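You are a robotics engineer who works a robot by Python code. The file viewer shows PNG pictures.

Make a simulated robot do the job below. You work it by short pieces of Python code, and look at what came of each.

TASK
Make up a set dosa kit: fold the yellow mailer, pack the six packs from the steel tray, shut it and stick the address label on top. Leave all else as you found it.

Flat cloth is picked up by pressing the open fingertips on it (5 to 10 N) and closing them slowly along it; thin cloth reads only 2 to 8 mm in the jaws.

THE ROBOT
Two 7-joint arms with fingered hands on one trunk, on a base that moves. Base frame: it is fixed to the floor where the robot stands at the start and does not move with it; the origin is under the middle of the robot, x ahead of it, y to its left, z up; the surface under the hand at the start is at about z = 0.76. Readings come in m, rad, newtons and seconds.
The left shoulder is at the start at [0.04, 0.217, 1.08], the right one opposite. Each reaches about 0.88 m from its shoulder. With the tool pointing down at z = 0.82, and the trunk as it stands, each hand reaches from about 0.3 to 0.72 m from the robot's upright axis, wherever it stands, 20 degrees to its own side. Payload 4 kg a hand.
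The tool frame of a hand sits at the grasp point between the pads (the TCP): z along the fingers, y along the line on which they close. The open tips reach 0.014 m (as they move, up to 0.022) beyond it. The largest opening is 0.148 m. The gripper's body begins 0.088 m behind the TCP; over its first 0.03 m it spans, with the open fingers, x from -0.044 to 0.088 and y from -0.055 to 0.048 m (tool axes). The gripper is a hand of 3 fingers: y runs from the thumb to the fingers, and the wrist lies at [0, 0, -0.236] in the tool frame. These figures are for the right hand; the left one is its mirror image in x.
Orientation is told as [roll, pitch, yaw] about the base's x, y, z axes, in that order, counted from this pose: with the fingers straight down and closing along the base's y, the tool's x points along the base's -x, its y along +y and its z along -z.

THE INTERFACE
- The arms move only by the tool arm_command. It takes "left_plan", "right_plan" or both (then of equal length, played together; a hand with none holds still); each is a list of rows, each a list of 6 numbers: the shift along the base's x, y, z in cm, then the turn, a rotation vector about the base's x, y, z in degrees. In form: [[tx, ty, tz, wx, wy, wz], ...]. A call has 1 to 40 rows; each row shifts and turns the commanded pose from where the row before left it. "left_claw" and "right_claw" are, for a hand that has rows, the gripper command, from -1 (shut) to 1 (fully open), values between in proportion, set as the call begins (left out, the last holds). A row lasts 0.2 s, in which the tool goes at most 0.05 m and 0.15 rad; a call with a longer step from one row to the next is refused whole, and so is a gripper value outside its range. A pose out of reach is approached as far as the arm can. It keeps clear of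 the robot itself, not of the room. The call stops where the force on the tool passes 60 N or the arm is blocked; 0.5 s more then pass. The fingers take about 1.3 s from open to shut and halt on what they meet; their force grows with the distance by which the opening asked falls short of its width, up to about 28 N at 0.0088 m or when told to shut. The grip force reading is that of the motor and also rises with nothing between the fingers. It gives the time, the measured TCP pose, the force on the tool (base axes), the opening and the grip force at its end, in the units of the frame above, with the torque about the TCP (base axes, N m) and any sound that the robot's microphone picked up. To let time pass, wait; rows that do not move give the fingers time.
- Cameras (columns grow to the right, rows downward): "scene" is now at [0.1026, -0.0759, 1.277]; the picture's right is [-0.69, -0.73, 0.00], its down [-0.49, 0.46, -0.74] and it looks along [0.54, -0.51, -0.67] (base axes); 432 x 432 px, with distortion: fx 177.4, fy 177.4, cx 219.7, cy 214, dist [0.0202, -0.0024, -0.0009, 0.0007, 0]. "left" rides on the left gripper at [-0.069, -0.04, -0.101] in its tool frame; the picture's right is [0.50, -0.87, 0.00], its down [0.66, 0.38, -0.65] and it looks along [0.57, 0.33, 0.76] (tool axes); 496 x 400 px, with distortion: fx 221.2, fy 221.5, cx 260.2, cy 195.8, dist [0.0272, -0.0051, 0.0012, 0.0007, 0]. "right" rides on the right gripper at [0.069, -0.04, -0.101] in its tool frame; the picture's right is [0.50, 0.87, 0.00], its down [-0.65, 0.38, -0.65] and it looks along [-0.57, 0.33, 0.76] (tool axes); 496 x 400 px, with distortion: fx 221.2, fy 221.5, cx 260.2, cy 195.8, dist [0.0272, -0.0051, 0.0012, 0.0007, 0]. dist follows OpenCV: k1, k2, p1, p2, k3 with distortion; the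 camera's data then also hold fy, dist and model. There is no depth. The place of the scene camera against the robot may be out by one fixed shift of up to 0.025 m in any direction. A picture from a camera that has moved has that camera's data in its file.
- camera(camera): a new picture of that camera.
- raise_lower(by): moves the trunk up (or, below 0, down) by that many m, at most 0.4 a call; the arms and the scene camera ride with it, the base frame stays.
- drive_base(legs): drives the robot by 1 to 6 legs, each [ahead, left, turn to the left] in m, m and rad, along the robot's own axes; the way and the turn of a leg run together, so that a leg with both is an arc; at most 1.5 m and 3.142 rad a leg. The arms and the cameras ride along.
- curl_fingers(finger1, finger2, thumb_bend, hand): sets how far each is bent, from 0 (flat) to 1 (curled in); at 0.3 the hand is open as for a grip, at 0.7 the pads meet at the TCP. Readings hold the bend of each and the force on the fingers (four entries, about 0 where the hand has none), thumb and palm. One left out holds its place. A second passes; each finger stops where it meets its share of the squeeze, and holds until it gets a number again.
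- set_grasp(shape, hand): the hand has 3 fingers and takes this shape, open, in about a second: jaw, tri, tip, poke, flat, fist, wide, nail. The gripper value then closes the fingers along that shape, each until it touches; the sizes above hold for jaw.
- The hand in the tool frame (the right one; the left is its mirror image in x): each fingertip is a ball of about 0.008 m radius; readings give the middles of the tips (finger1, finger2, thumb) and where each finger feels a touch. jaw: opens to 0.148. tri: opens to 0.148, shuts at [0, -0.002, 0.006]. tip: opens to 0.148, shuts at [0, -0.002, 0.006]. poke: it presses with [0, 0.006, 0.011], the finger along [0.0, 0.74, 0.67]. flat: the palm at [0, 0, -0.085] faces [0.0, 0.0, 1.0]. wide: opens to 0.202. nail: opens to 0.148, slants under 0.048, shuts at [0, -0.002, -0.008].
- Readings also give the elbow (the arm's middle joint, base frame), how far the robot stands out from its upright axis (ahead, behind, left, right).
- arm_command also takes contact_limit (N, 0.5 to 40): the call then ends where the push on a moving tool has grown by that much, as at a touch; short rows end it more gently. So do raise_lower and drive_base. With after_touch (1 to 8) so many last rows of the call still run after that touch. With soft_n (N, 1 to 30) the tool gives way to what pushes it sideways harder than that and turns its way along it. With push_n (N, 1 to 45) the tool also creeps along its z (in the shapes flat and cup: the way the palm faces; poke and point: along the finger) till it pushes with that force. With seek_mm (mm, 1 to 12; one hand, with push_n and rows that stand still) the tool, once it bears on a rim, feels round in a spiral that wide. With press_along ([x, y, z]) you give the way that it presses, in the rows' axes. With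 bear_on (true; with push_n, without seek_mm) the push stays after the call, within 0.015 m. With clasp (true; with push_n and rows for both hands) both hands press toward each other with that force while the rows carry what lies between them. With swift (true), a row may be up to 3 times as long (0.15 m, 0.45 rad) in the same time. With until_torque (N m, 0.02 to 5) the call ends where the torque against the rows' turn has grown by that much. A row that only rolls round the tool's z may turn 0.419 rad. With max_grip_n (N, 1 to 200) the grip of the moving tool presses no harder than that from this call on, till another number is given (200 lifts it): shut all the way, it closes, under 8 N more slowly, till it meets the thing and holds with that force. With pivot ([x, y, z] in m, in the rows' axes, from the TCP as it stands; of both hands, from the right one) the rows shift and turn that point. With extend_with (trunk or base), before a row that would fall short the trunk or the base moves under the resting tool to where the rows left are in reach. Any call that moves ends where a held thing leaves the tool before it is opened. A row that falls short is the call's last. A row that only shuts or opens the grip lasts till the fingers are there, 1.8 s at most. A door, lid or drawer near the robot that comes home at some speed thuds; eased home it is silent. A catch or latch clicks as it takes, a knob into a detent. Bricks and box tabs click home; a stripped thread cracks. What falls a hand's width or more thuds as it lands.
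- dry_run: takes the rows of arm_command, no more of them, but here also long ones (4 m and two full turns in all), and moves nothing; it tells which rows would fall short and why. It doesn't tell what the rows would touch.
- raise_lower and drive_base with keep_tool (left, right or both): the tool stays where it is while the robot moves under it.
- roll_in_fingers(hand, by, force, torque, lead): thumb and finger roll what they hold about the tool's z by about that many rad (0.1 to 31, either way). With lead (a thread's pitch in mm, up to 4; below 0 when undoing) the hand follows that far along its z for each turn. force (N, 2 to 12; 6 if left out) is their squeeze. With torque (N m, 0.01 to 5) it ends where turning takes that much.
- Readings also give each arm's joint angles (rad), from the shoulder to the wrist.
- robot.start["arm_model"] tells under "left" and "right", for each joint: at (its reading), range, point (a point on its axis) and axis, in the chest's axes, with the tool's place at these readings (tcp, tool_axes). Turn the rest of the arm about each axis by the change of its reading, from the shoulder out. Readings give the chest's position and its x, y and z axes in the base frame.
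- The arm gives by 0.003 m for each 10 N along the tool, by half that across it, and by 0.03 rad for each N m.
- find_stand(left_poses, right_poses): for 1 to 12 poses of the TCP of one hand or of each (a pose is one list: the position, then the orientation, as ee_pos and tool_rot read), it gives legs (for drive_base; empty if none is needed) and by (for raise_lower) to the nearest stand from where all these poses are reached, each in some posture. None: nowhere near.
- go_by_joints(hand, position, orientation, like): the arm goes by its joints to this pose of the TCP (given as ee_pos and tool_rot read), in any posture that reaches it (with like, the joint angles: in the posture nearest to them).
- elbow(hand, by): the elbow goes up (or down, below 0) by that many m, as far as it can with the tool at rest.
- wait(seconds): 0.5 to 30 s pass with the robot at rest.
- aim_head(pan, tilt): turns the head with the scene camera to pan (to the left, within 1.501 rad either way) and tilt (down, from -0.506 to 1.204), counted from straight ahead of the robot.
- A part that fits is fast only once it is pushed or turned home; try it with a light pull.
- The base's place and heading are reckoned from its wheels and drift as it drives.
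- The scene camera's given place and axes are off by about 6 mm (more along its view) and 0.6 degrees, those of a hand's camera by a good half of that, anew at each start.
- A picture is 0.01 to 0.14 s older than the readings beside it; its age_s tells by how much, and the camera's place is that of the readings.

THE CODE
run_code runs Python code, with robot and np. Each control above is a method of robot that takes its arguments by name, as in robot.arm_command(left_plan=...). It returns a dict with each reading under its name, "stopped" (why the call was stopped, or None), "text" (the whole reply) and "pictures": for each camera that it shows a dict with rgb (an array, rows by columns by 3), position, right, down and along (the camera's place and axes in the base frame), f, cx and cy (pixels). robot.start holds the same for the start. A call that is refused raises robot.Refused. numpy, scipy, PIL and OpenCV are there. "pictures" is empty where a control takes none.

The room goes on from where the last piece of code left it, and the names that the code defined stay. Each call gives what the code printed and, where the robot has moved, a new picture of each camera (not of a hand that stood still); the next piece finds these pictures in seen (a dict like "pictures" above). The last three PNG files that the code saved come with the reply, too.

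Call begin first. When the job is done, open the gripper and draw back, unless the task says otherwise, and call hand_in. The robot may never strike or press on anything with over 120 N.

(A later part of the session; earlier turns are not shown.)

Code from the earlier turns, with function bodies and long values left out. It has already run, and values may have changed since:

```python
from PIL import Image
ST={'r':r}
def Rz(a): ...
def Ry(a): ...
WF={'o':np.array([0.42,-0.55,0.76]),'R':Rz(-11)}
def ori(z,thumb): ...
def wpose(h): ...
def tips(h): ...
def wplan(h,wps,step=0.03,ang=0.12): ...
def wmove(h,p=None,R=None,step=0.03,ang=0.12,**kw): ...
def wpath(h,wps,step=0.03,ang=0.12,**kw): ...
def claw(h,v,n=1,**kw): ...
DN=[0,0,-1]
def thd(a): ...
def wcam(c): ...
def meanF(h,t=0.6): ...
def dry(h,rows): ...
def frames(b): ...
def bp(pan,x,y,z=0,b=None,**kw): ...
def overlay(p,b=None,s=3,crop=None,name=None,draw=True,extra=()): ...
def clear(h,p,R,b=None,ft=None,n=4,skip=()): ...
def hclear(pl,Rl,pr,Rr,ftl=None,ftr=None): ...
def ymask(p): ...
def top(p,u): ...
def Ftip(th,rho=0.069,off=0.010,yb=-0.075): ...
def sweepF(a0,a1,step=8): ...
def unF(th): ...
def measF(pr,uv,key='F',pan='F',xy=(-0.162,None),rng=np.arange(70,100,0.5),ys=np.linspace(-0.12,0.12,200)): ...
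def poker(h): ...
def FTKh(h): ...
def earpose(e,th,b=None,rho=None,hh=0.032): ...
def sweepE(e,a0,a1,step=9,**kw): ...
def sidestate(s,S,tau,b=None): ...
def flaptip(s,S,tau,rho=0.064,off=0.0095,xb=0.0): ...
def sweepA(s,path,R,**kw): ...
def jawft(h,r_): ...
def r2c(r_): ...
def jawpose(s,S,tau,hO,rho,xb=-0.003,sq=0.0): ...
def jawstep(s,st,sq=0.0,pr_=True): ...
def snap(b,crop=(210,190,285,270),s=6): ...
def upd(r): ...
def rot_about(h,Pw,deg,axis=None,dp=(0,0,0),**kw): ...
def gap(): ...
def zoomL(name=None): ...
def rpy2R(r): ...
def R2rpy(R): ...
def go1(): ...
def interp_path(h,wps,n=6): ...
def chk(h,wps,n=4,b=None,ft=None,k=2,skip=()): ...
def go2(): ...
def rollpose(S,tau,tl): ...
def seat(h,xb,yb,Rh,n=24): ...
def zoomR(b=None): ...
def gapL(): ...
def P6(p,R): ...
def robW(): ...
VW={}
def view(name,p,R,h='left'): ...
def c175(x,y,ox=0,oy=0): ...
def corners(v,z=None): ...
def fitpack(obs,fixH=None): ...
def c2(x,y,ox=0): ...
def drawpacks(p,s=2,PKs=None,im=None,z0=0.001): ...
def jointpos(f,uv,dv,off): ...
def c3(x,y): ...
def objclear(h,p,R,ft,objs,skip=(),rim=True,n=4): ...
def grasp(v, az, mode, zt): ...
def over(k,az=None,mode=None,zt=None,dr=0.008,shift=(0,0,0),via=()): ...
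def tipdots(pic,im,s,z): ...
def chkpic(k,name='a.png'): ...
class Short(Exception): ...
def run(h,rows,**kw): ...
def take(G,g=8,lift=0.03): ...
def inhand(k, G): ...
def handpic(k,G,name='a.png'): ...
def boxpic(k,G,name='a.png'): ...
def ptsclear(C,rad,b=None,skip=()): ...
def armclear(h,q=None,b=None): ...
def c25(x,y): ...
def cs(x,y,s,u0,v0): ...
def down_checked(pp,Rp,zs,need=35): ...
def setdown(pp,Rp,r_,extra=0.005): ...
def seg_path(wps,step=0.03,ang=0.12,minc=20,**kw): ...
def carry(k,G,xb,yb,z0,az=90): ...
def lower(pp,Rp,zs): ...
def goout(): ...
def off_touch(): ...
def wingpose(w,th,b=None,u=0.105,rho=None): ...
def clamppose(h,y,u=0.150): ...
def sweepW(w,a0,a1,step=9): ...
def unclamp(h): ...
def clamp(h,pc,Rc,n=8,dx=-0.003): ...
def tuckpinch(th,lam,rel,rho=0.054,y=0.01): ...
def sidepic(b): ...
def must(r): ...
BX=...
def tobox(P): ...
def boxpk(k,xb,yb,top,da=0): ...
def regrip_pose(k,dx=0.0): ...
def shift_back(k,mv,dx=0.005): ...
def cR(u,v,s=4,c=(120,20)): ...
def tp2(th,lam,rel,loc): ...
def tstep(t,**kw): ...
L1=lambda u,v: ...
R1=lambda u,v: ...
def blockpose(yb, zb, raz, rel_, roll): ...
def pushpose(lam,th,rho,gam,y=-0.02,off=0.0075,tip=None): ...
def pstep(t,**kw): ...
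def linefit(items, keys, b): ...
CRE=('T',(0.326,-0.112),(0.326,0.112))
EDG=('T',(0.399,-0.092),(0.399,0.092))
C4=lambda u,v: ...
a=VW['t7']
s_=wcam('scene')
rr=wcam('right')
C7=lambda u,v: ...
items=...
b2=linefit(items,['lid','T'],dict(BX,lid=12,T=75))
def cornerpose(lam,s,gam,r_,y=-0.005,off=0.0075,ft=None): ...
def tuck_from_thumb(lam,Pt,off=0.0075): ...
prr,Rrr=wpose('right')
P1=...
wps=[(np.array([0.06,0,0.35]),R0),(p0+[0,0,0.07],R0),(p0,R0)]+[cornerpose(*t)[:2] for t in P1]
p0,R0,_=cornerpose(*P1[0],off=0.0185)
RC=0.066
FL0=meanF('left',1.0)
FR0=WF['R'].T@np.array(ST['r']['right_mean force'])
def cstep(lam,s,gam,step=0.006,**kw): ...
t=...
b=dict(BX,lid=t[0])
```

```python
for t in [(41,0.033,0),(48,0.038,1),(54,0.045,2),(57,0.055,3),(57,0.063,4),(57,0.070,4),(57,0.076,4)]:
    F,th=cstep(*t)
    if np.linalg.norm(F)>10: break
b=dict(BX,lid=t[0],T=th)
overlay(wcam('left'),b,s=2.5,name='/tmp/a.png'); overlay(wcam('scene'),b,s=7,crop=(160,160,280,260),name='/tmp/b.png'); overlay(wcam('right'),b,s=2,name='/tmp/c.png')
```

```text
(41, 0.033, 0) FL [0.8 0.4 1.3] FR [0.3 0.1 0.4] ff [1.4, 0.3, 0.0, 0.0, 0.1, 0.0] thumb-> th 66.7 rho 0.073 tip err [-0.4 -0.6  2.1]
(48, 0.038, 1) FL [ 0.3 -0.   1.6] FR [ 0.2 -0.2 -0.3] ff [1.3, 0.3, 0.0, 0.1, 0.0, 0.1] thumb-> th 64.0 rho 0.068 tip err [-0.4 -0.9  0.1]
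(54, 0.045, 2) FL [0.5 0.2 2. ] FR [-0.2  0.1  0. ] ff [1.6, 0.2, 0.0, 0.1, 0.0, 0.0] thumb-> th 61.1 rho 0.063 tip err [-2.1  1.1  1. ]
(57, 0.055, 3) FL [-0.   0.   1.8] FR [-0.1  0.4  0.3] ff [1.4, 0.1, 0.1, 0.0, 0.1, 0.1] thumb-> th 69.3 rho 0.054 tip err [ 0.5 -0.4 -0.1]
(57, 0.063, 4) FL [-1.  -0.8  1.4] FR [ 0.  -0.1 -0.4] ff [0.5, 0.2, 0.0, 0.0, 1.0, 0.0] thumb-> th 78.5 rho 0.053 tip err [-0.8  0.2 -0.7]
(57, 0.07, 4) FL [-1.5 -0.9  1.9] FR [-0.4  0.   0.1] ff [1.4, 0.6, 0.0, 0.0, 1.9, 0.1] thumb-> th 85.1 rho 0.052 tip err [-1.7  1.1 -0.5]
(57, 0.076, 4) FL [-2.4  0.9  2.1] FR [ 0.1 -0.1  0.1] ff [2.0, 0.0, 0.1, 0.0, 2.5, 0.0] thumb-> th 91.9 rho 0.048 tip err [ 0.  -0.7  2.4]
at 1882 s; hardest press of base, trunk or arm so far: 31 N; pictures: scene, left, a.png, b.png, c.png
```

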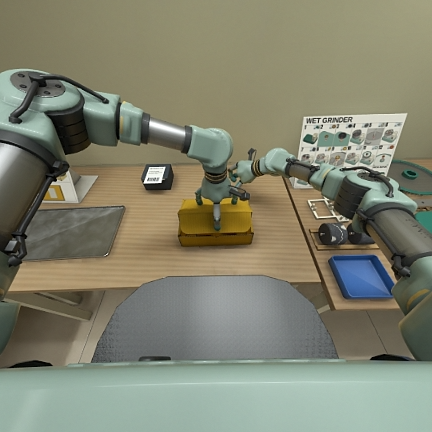

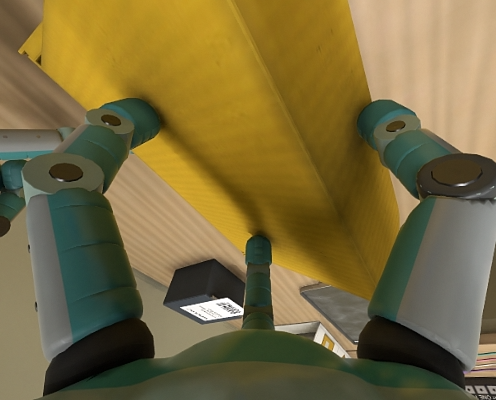

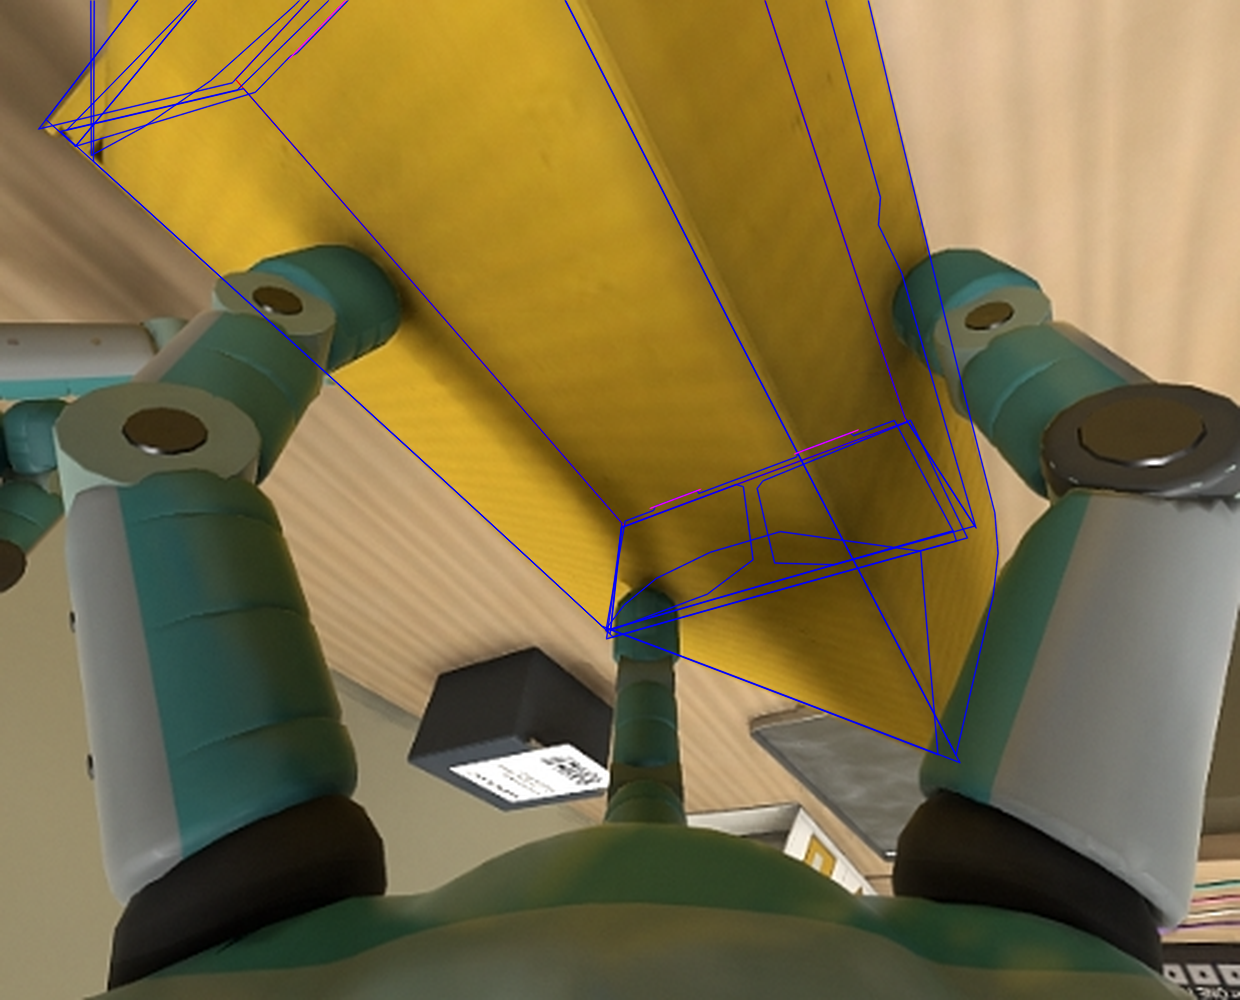

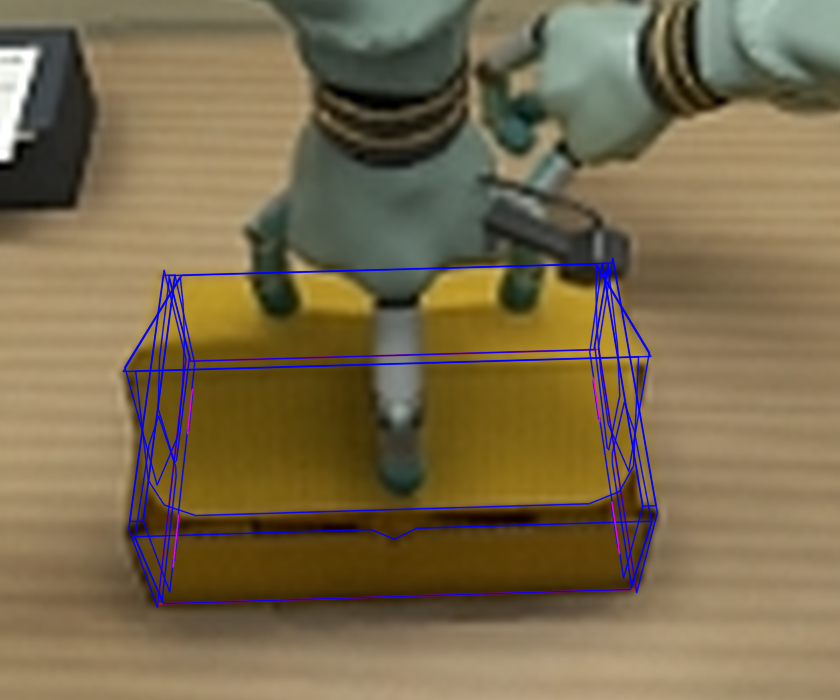

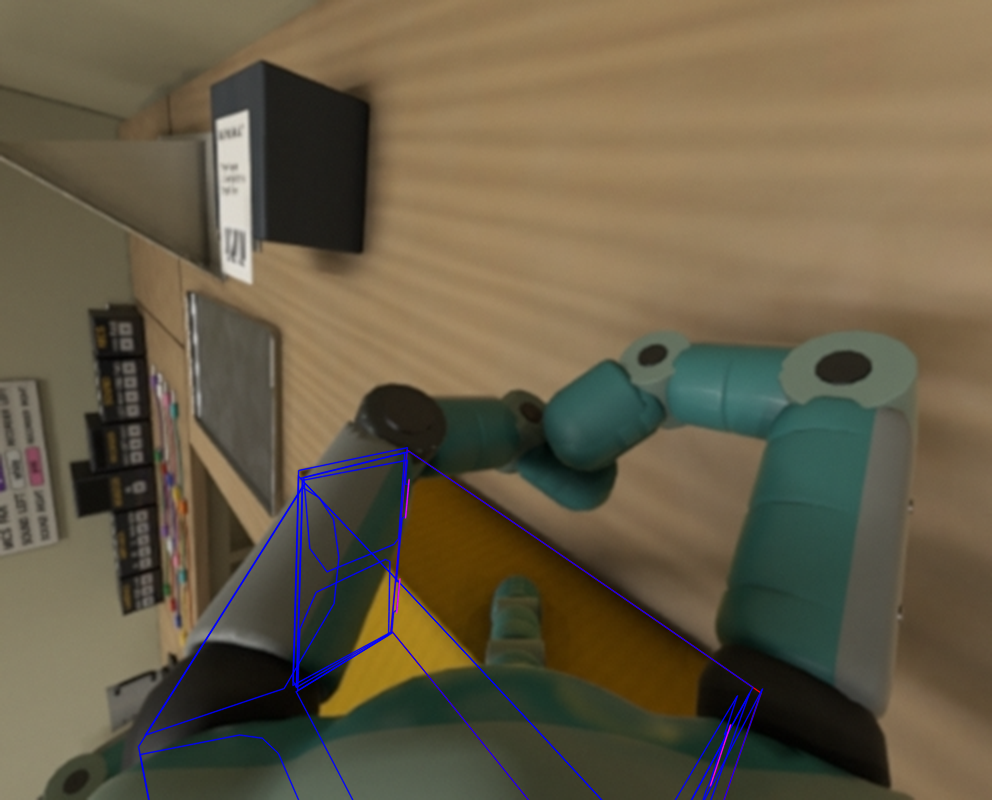

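```python
for t in [(57,0.080,4),(58,0.0825,4.5),(60,0.083,6)]:
    F,th=cstep(*t,step=0.003)
    if np.linalg.norm(F)>10: break
b=dict(BX,lid=t[0],T=th); pl_=wcam('left'); VW['e1']=pl_
print('edge',tobox(bp('T',0.399,0,0,b)).round(4))
a=overlay(pl_,b,s=4,crop=(200,0,440,330)); c=overlay(pl_,b,s=4,crop=(290,0,440,330),draw=False); Image.fromarray(np.hstack([a,c])).save('/tmp/a.png'); overlay(wcam('scene'),b,s=7,crop=(160,160,280,260),name='/tmp/b.png')
```

```text
(57, 0.08, 4) FL [-2.7 -0.2  3.5] FR [0.2 0.3 0.2] ff [2.7, 0.4, 0.1, 0.0, 2.8, 0.0] thumb-> th 97.3 rho 0.050 tip err [-0.6  0.6 -0.4]
(58, 0.0825, 4.5) FL [-3.3  0.5  3.4] FR [-0.  -0.1  0. ] ff [2.3, 1.3, 0.1, 0.0, 3.2, 0.0] thumb-> th 99.2 rho 0.048 tip err [-0.7  0.   0.8]
(60, 0.083, 6) FL [-2.6  0.5  3.6] FR [-0.1 -0.   0.2] ff [3.1, 0.3, 0.0, 0.0, 2.6, 0.0] thumb-> th 101.6 rho 0.048 tip err [ 0.7 -0.6 -0.9]
edge [-0.0828  0.      0.0875]
at 1887 s; hardest press of base, trunk or arm so far: 31 N; pictures: scene, left, a.png, b.png
```

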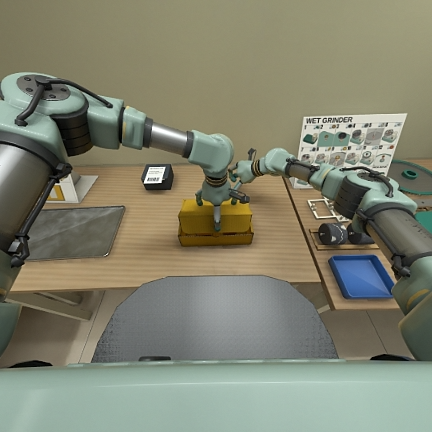

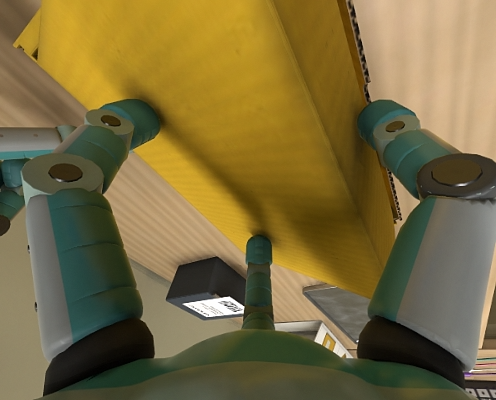

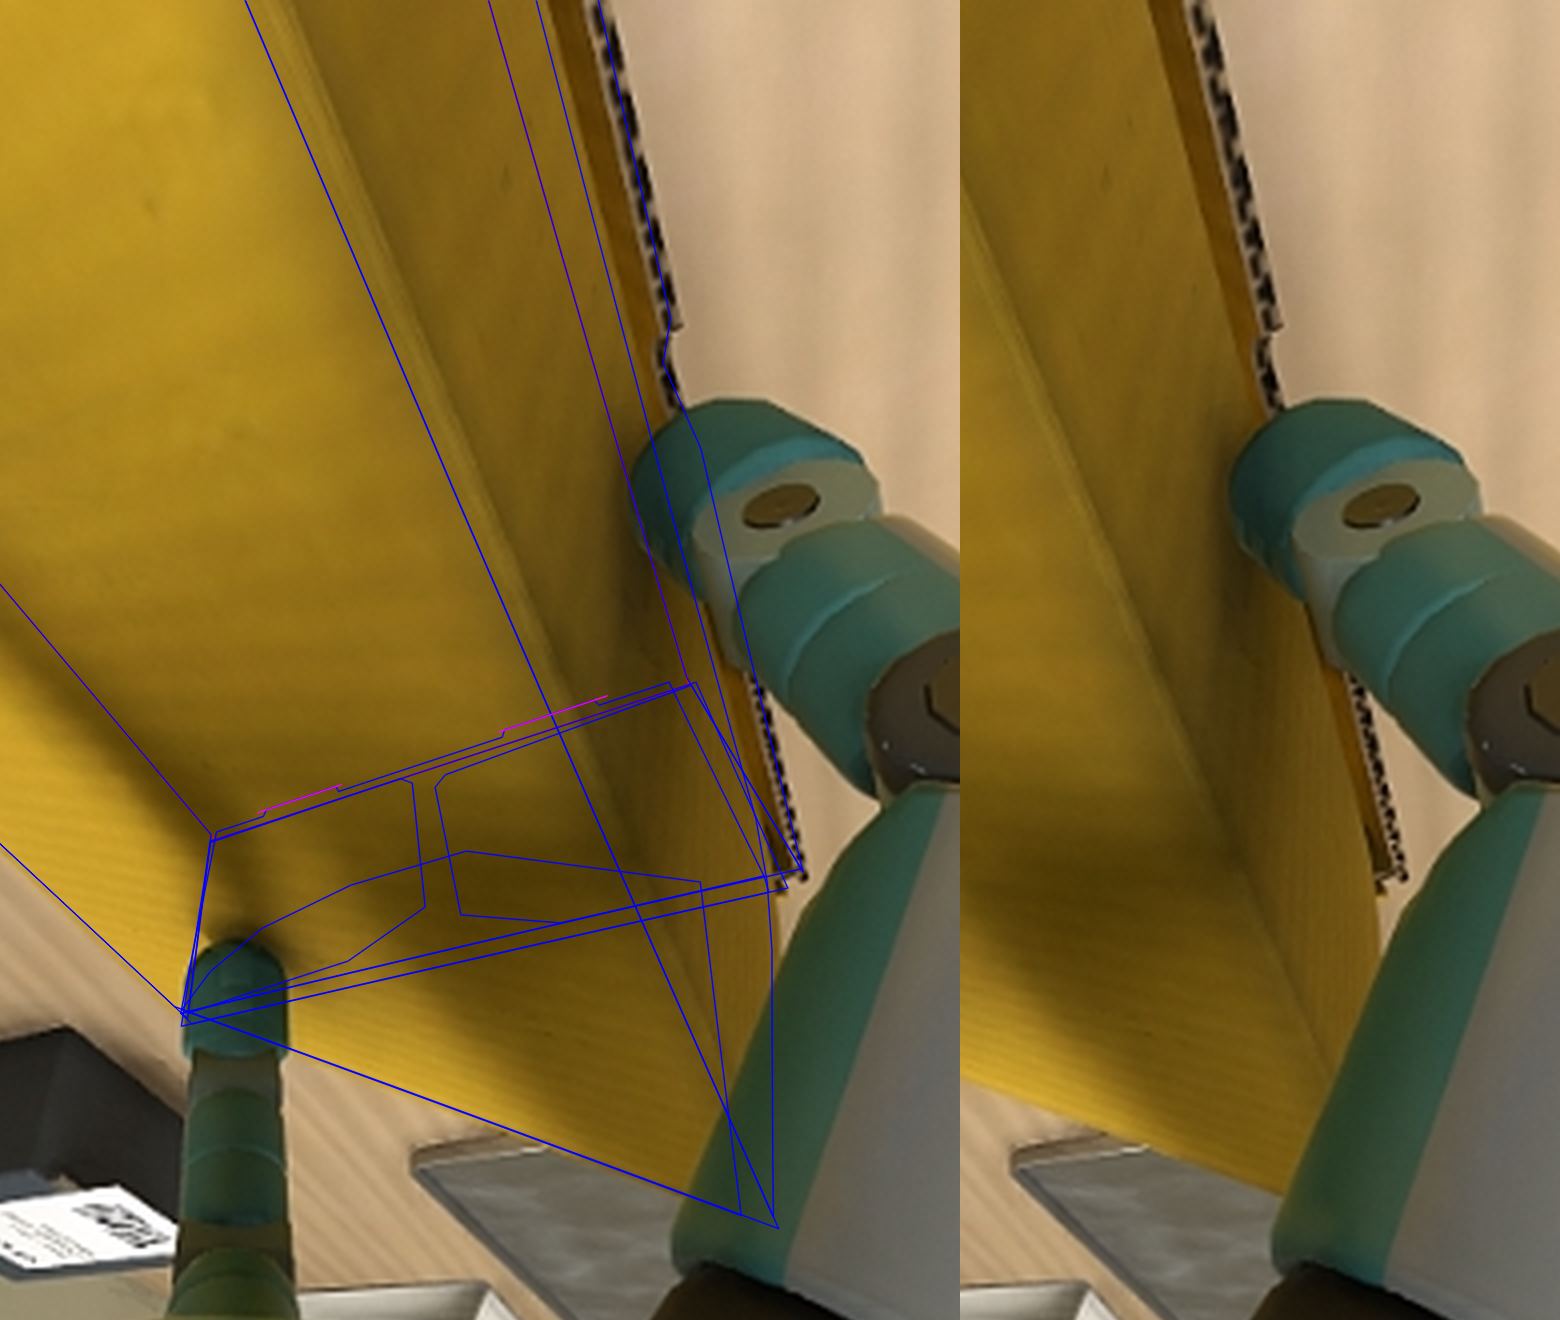

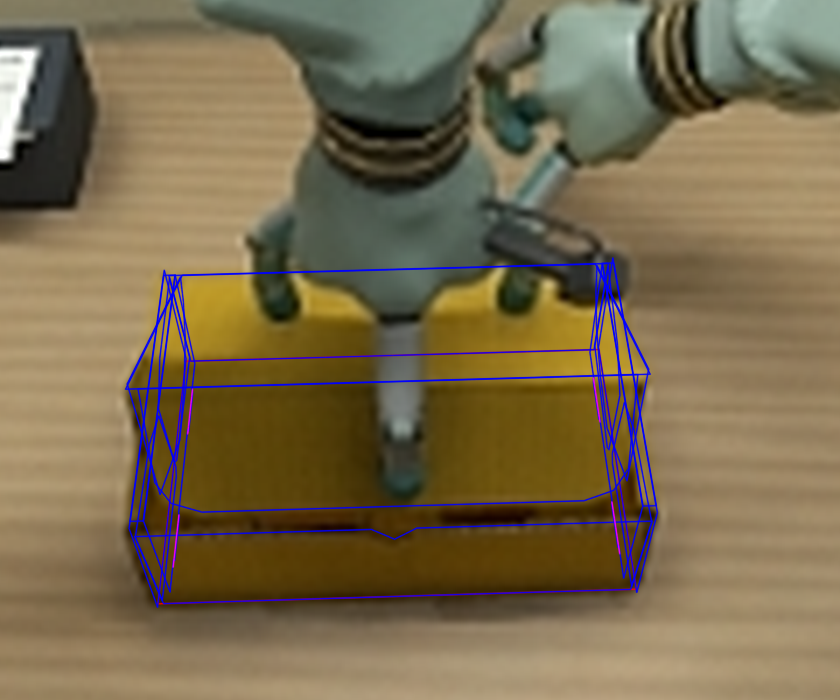

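```python
for t in [(62,0.083,8),(64,0.083,9.5),(66,0.083,10.5)]:
    F,th=cstep(*t,step=0.003); print(tobox(tips('left')[2]).round(4),ST['r'].get('sound'))
    if F[2]>7.5: break
b=dict(BX,lid=t[0],T=th); pl_=wcam('left'); VW['e2']=pl_
print('edge',tobox(bp('T',0.399,0,0,b)).round(4))
a=overlay(pl_,b,s=4,crop=(200,0,440,330)); c=overlay(pl_,b,s=4,crop=(290,0,440,330),draw=False); Image.fromarray(np.hstack([a,c])).save('/tmp/a.png'); overlay(wcam('scene'),b,s=7,crop=(160,160,280,260),name='/tmp/b.png',draw=False)
```

```text
(62, 0.083, 8) FL [-1.9  0.   2.8] FR [0.1 0.  0. ] ff [2.0, 1.1, 0.1, 0.0, 2.8, 0.0] thumb-> th 100.4 rho 0.048 tip err [-0.2  1.  -0.6]
[-0.0848 -0.004   0.1078] None
(64, 0.083, 9.5) FL [-1.3  0.2  2.6] FR [ 0.3  0.1 -0.4] ff [2.1, 2.1, 0.1, 0.0, 2.4, 0.0] thumb-> th 99.1 rho 0.046 tip err [-0.3  0.3  1.8]
[-0.086  -0.0047  0.1053] None
(66, 0.083, 10.5) FL [-1.1  0.6  3.5] FR [ 0.2 -0.1 -0.4] ff [2.9, 1.8, 0.0, 0.0, 2.2, 0.0] thumb-> th 99.8 rho 0.044 tip err [0.8 0.3 1. ]
[-0.0859 -0.0047  0.1003] None
edge [-0.0848 -0.      0.0707]
at 1891 s; hardest press of base, trunk or arm so far: 31 N; pictures: scene, left, a.png, b.png
```

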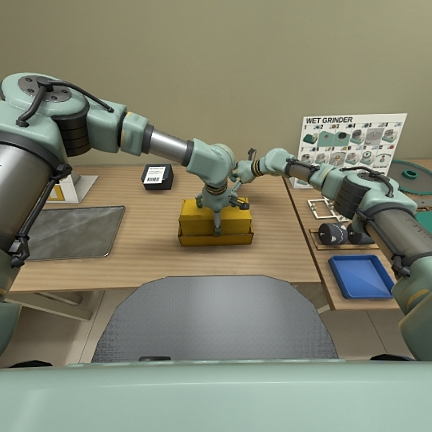

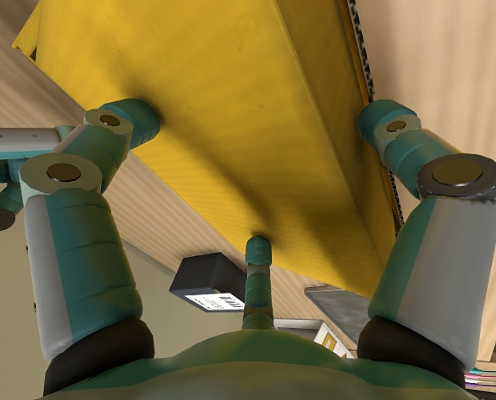

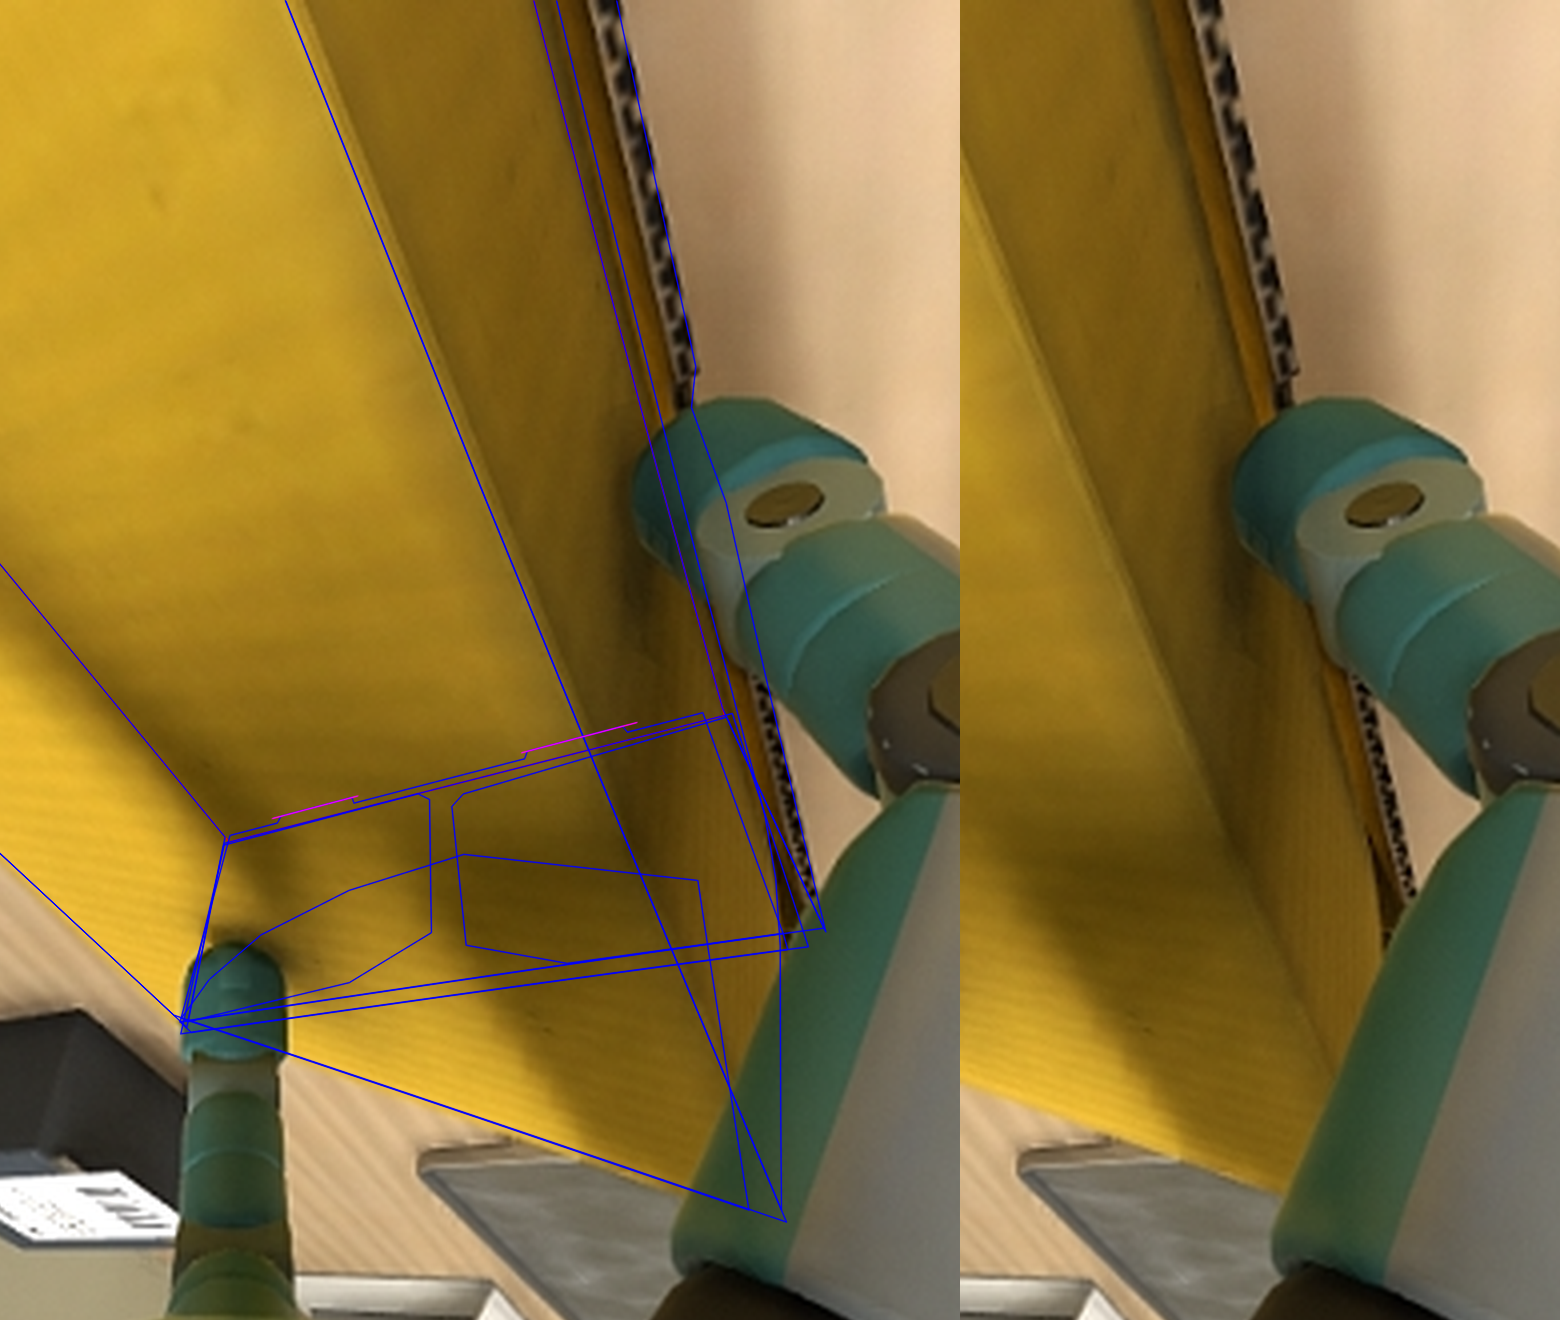

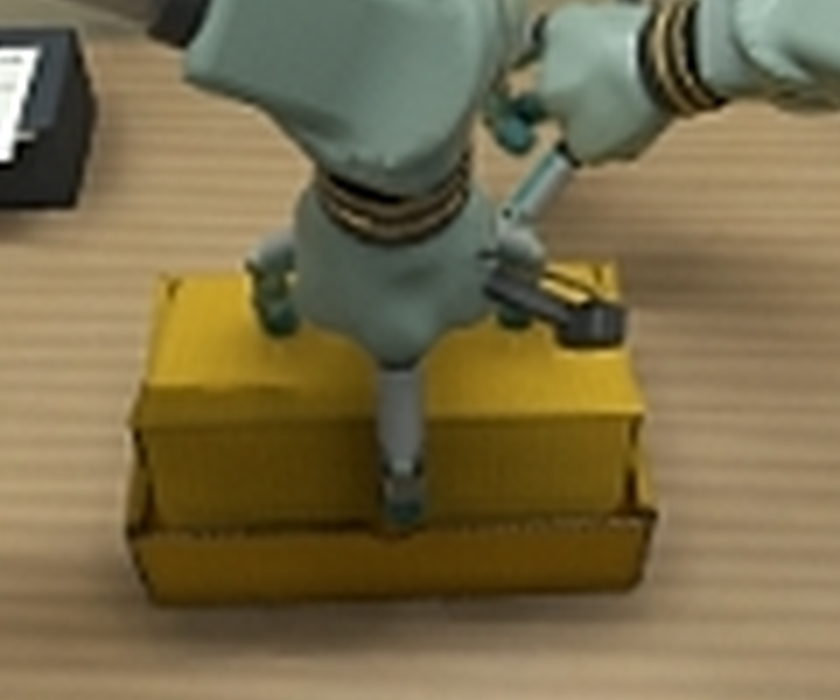

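```python
for t in [(68.5,0.083,11.5),(69.5,0.076,9),(71,0.068,5),(74,0.060,2),(78,0.054,0),(82,0.050,0),(85,0.048,0)]:
    F,th=cstep(*t,step=0.004); print('   thumb',tobox(tips('left')[2]).round(4),ST['r'].get('sound'))
    if F[2]>9: break
b=dict(BX,lid=t[0],T=92); pl_=wcam('left')
overlay(pl_,b,s=2.5,name='/tmp/a.png'); overlay(wcam('scene'),b,s=7,crop=(160,160,280,260),name='/tmp/b.png')
```

```text
(68.5, 0.083, 11.5) FL [0.6 1.1 3.2] FR [-0.   0.2  0.3] ff [3.0, 1.3, 0.0, 0.0, 2.0, 0.0] thumb-> th 96.8 rho 0.043 tip err [-0.7 -1.2  0.5]
   thumb [-0.0887 -0.0062  0.095 ] None
(69.5, 0.076, 9) FL [ 1.7 -0.8  2.7] FR [ 0.1  0.1 -0.1] ff [1.7, 1.5, 0.0, 0.1, 0.0, 0.0] thumb-> th 86.4 rho 0.038 tip err [1.9 1.6 0.5]
   thumb [-0.094  -0.0035  0.1002] None
(71, 0.068, 5) FL [1.8 0.1 2.7] FR [-0.1 -0.2  0.1] ff [1.5, 1.6, 0.0, 0.0, 0.0, 0.0] thumb-> th 62.3 rho 0.038 tip err [-0.5 -1.6  0.4]
   thumb [-0.1058 -0.0066  0.1073] None
(74, 0.06, 2) FL [ 0.5 -0.1  1.7] FR [-0.1 -0.3 -0.1] ff [1.3, 0.4, 0.1, 0.0, 0.0, 0.1] thumb-> th 41.3 rho 0.039 tip err [ 0.6 -1.5 -0.1]
   thumb [-0.1146 -0.0065  0.1093] None
(78, 0.054, 0) FL [ 0.7 -0.6  1.5] FR [ 0.1 -0.1 -0.1] ff [1.6, 0.4, 0.0, 0.0, 0.1, 0.0] thumb-> th 21.0 rho 0.045 tip err [-1.2  2.1  1.4]
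   thumb [-0.1243 -0.0029  0.1084] None
(82, 0.05, 0) FL [-0.3  0.8  1.2] FR [0.4 0.1 0.3] ff [1.2, 0.0, 0.0, 0.0, 0.1, 0.1] thumb-> th 13.6 rho 0.046 tip err [ 2.1  0.5 -0.2]
   thumb [-0.1266 -0.0046  0.0997] None
(85, 0.048, 0) FL [0.4 0.1 1.2] FR [-0.  -0.1  0.4] ff [0.2, 1.0, 0.1, 0.1, 0.0, 0.0] thumb-> th 5.9 rho 0.050 tip err [ 0.2 -0.7  0.6]
   thumb [-0.1315 -0.0057  0.0948] None
at 1903 s; hardest press of base, trunk or arm so far: 31 N; pictures: scene, left, a.png, b.png
```

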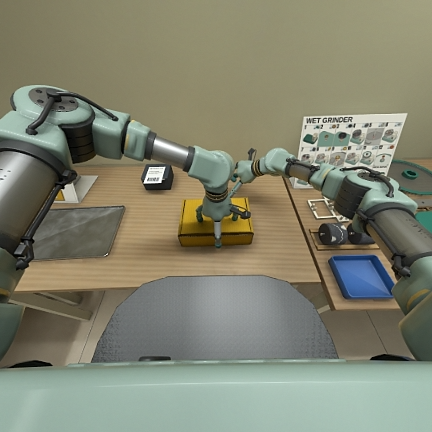

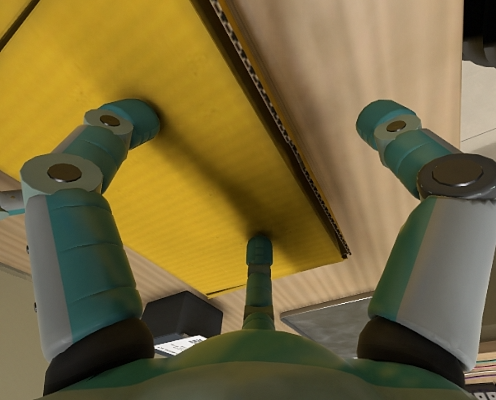

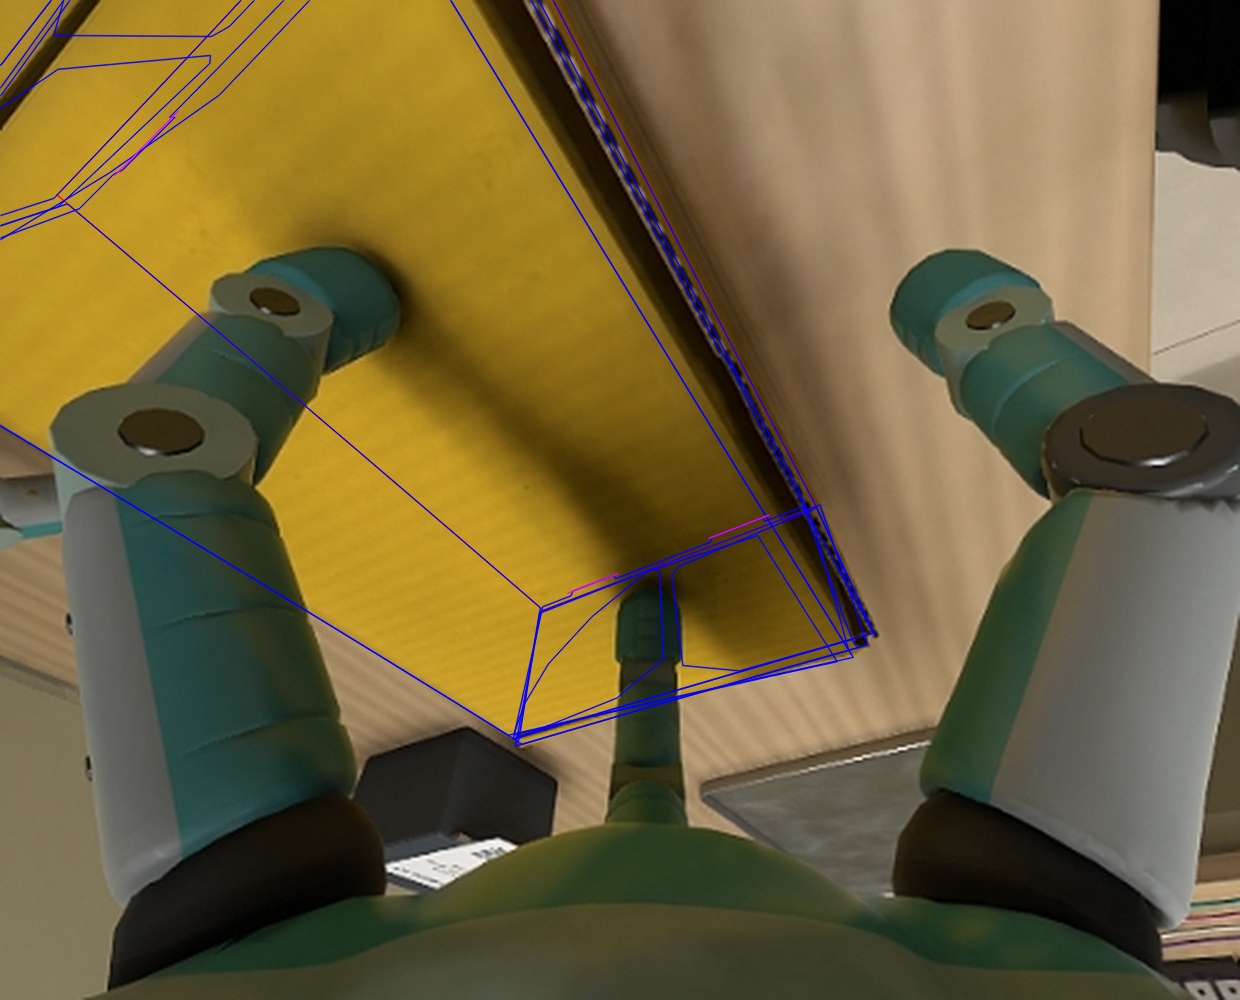

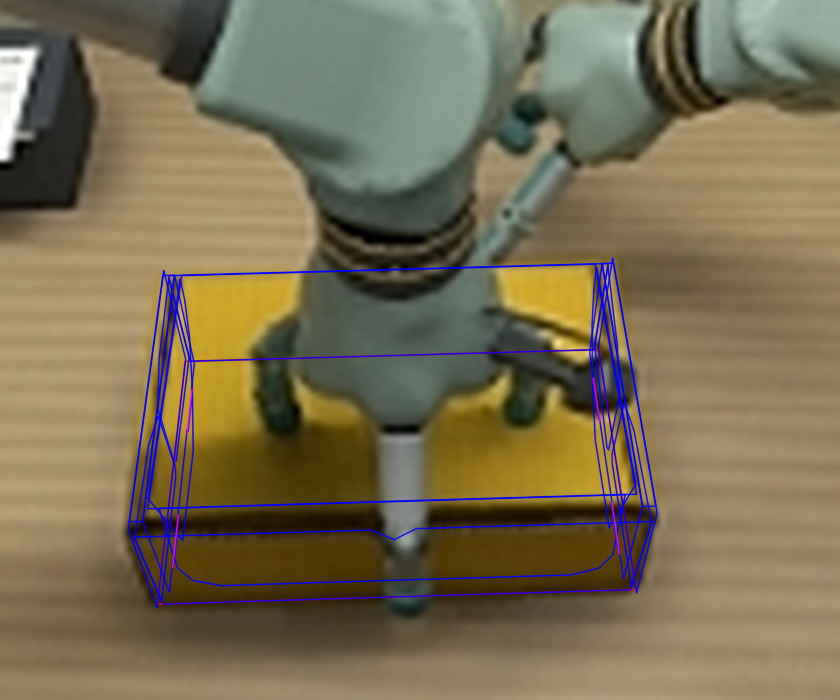

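```python
for lam in (86.5,88,89,90,91,92,93):
    F,th=cstep(lam,0.047,0,step=0.002); print('   f z',tips('left')[:2,2].round(4),[ (k,v) for k,v in ST['r'].items() if 'sound' in k or 'heard' in k])
    if F[2]>5: break
print(ST['r']['text'][-400:])
b=dict(BX,lid=lam,T=91); pl_=wcam('left')
overlay(pl_,b,s=2.5,name='/tmp/a.png',draw=False); overlay(wcam('right'),b,s=2,name='/tmp/b.png',draw=False)
```

```text
(86.5, 0.047, 0) FL [-0.2 -0.2  0.7] FR [-0.1 -0.1  0.2] ff [0.2, 0.6, 0.1, 0.1, 0.0, 0.0] thumb-> th 4.4 rho 0.052 tip err [-0.4  0.5 -0.8]
   f z [0.0904 0.09  ] []
(88, 0.047, 0) FL [-0.6 -0.1  0.8] FR [-0.3 -0.   0.4] ff [0.9, 0.2, 0.1, 0.0, 0.1, 0.0] thumb-> th -0.9 rho 0.052 tip err [ 0.4 -1.1  1.5]
   f z [0.089  0.0887] []
(89, 0.047, 0) FL [-0.3  0.2  0.8] FR [-0.2 -0.2  0.1] ff [0.9, 0.0, 0.0, 0.0, 0.0, 0.0] thumb-> th -1.2 rho 0.051 tip err [ 0.8  0.1 -0. ]
   f z [0.0855 0.0852] []
(90, 0.047, 0) FL [0.2 0.3 0.7] FR [-0.1 -0.   0.5] ff [0.7, 0.3, 0.0, 0.0, 0.0, 0.1] thumb-> th -3.4 rho 0.052 tip err [ 0.7 -1.   0.2]
   f z [0.0846 0.0843] []
(91, 0.047, 0) FL [-0.8 -0.9  6.5] FR [ 0.   0.  -0.2] ff [1.3, 5.2, 0.0, 0.0, 0.0, 0.0] thumb-> th -7.5 rho 0.052 tip err [ 0.8 -1.   2.3]
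   f z [0.0836 0.0842] []
, 2.304, -0.644, 2.356]
right_elbow: [0.3028, -0.8662, 1.0716]
trunk travel left (down, up): [-0.351, 0.155]
robot x, y, heading: [-0.0012, -0.4756, -0.2]
stands out: [0.766, 0.276, 0.31, 0.39]
chest position: [0.0058, -0.4758, 1.181]
chest axes: [[0.98, -0.199, -0.0046], [0.199, 0.98, 0.0007], [0.0043, -0.0016, 1.0]]
head pan, tilt: [-0.002, 0.901]
hardest press of base, trunk or arm so far: 31 N
at 1911 s; hardest press of base, trunk or arm so far: 31 N; pictures: scene, left, a.png, b.png
```

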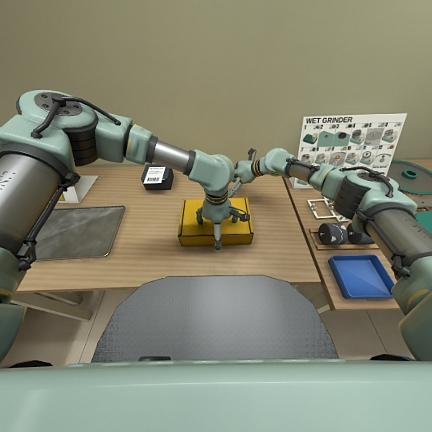

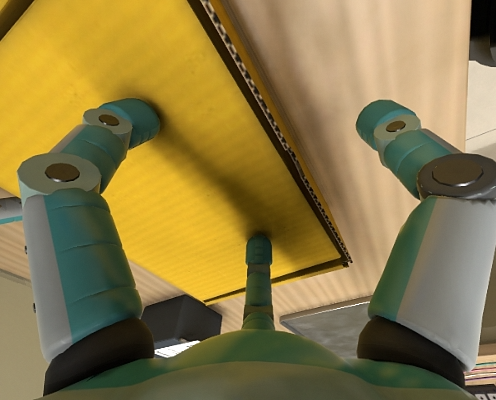

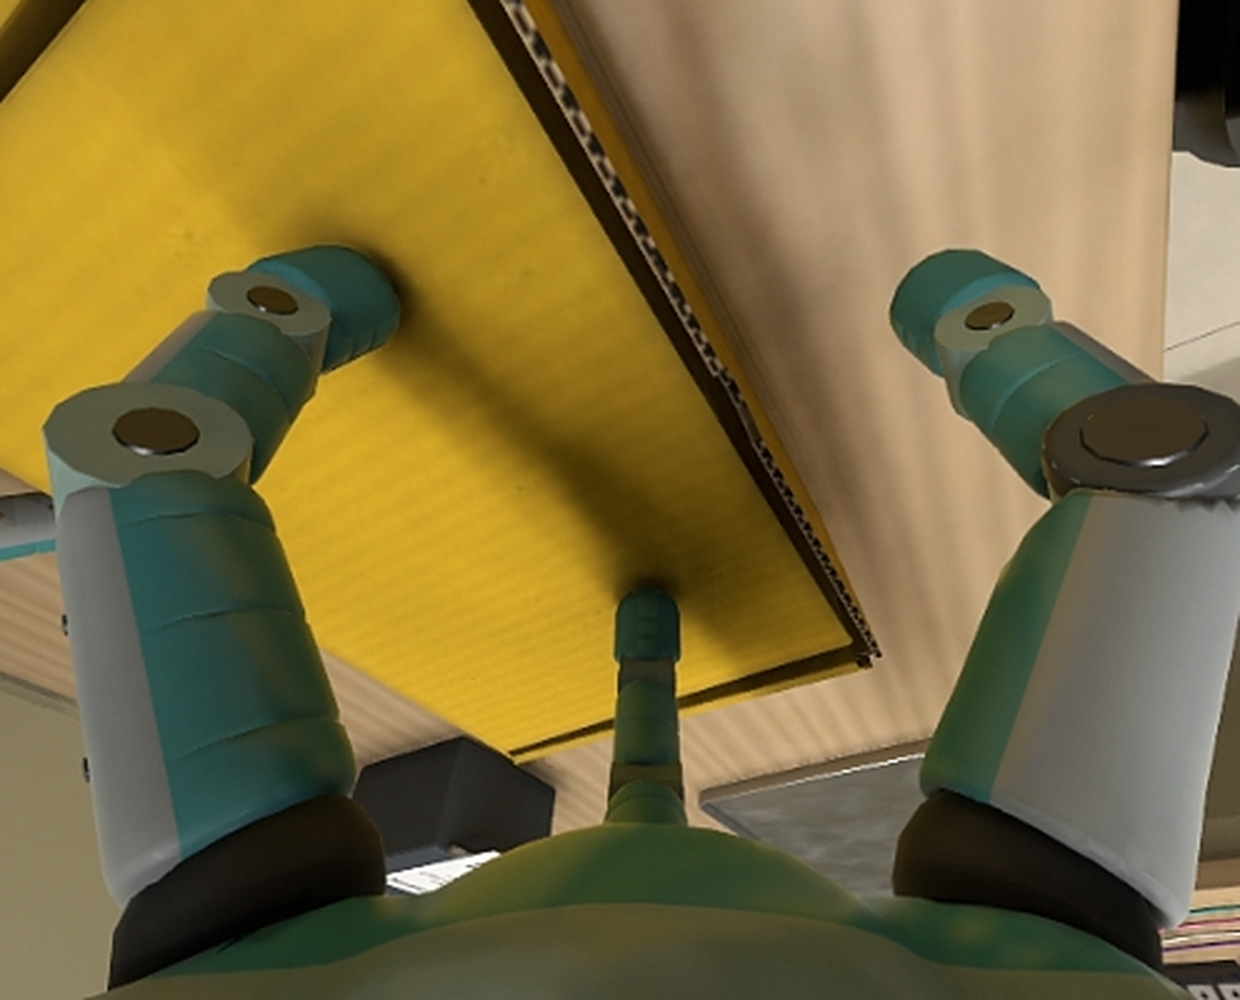

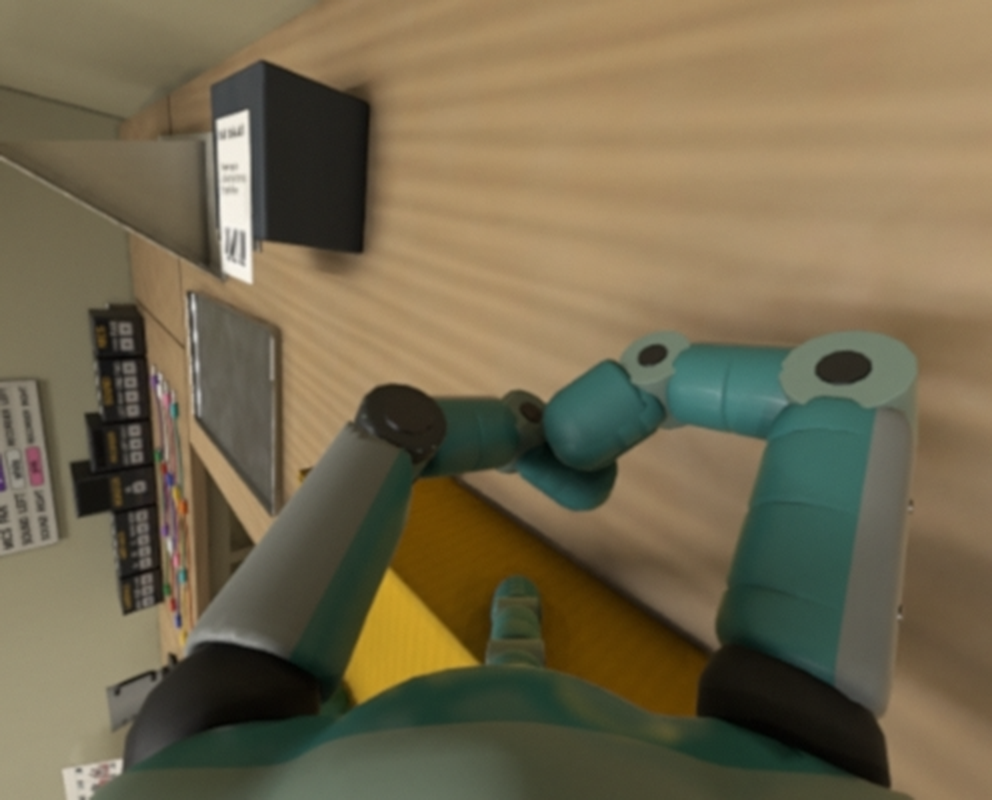

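```python
upd(robot.wait(seconds=3))
for lam in (90,89,88,86,84):
    F,th=cstep(lam,0.047,0,step=0.002)
pl,Rl=wpose('left'); must(wmove('left',pl+[0,0,0.04],Rl,step=0.015))
upd(robot.wait(seconds=3))
b=dict(BX,lid=88.4,T=91); pl_=wcam('left'); VW['s1']=pl_
overlay(pl_,b,s=2.5,name='/tmp/a.png'); overlay(pl_,b,s=2.5,name='/tmp/b.png',draw=False)
```

```text
(90, 0.047, 0) FL [ 0.1 -1.3  5.1] FR [0.2 0.5 0.2] ff [1.8, 3.4, 0.0, 0.0, 0.0, 0.0] thumb-> th -4.2 rho 0.054 tip err [-1.4  1.   1.1]
(89, 0.047, 0) FL [-0.5 -1.   4.9] FR [ 0.  -0.1 -0.1] ff [2.1, 2.7, 0.0, 0.0, 0.0, 0.1] thumb-> th -1.0 rho 0.052 tip err [-0.2  1.4 -0.2]
(88, 0.047, 0) FL [-0.2 -0.3  0.9] FR [0.1 0.1 0.1] ff [0.4, 0.0, 0.1, 0.0, 0.1, 0.0] thumb-> th 2.6 rho 0.050 tip err [ 2.  -0.8 -1.6]
(86, 0.047, 0) FL [-0.   0.1  0. ] FR [ 0.  -0.1  0. ] ff [0.0, 0.0, 0.1, 0.0, 0.0, 0.1] thumb-> th 3.9 rho 0.052 tip err [-0.1 -0.8  0.5]
(84, 0.047, 0) FL [-0.4  0.2 -0.1] FR [0.2 0.1 0.2] ff [0.0, 0.1, 0.0, 0.0, 0.0, 0.1] thumb-> th 6.4 rho 0.050 tip err [1.7 0.4 1.8]
at 1926 s; hardest press of base, trunk or arm so far: 31 N; pictures: scene, left, a.png, b.png
```

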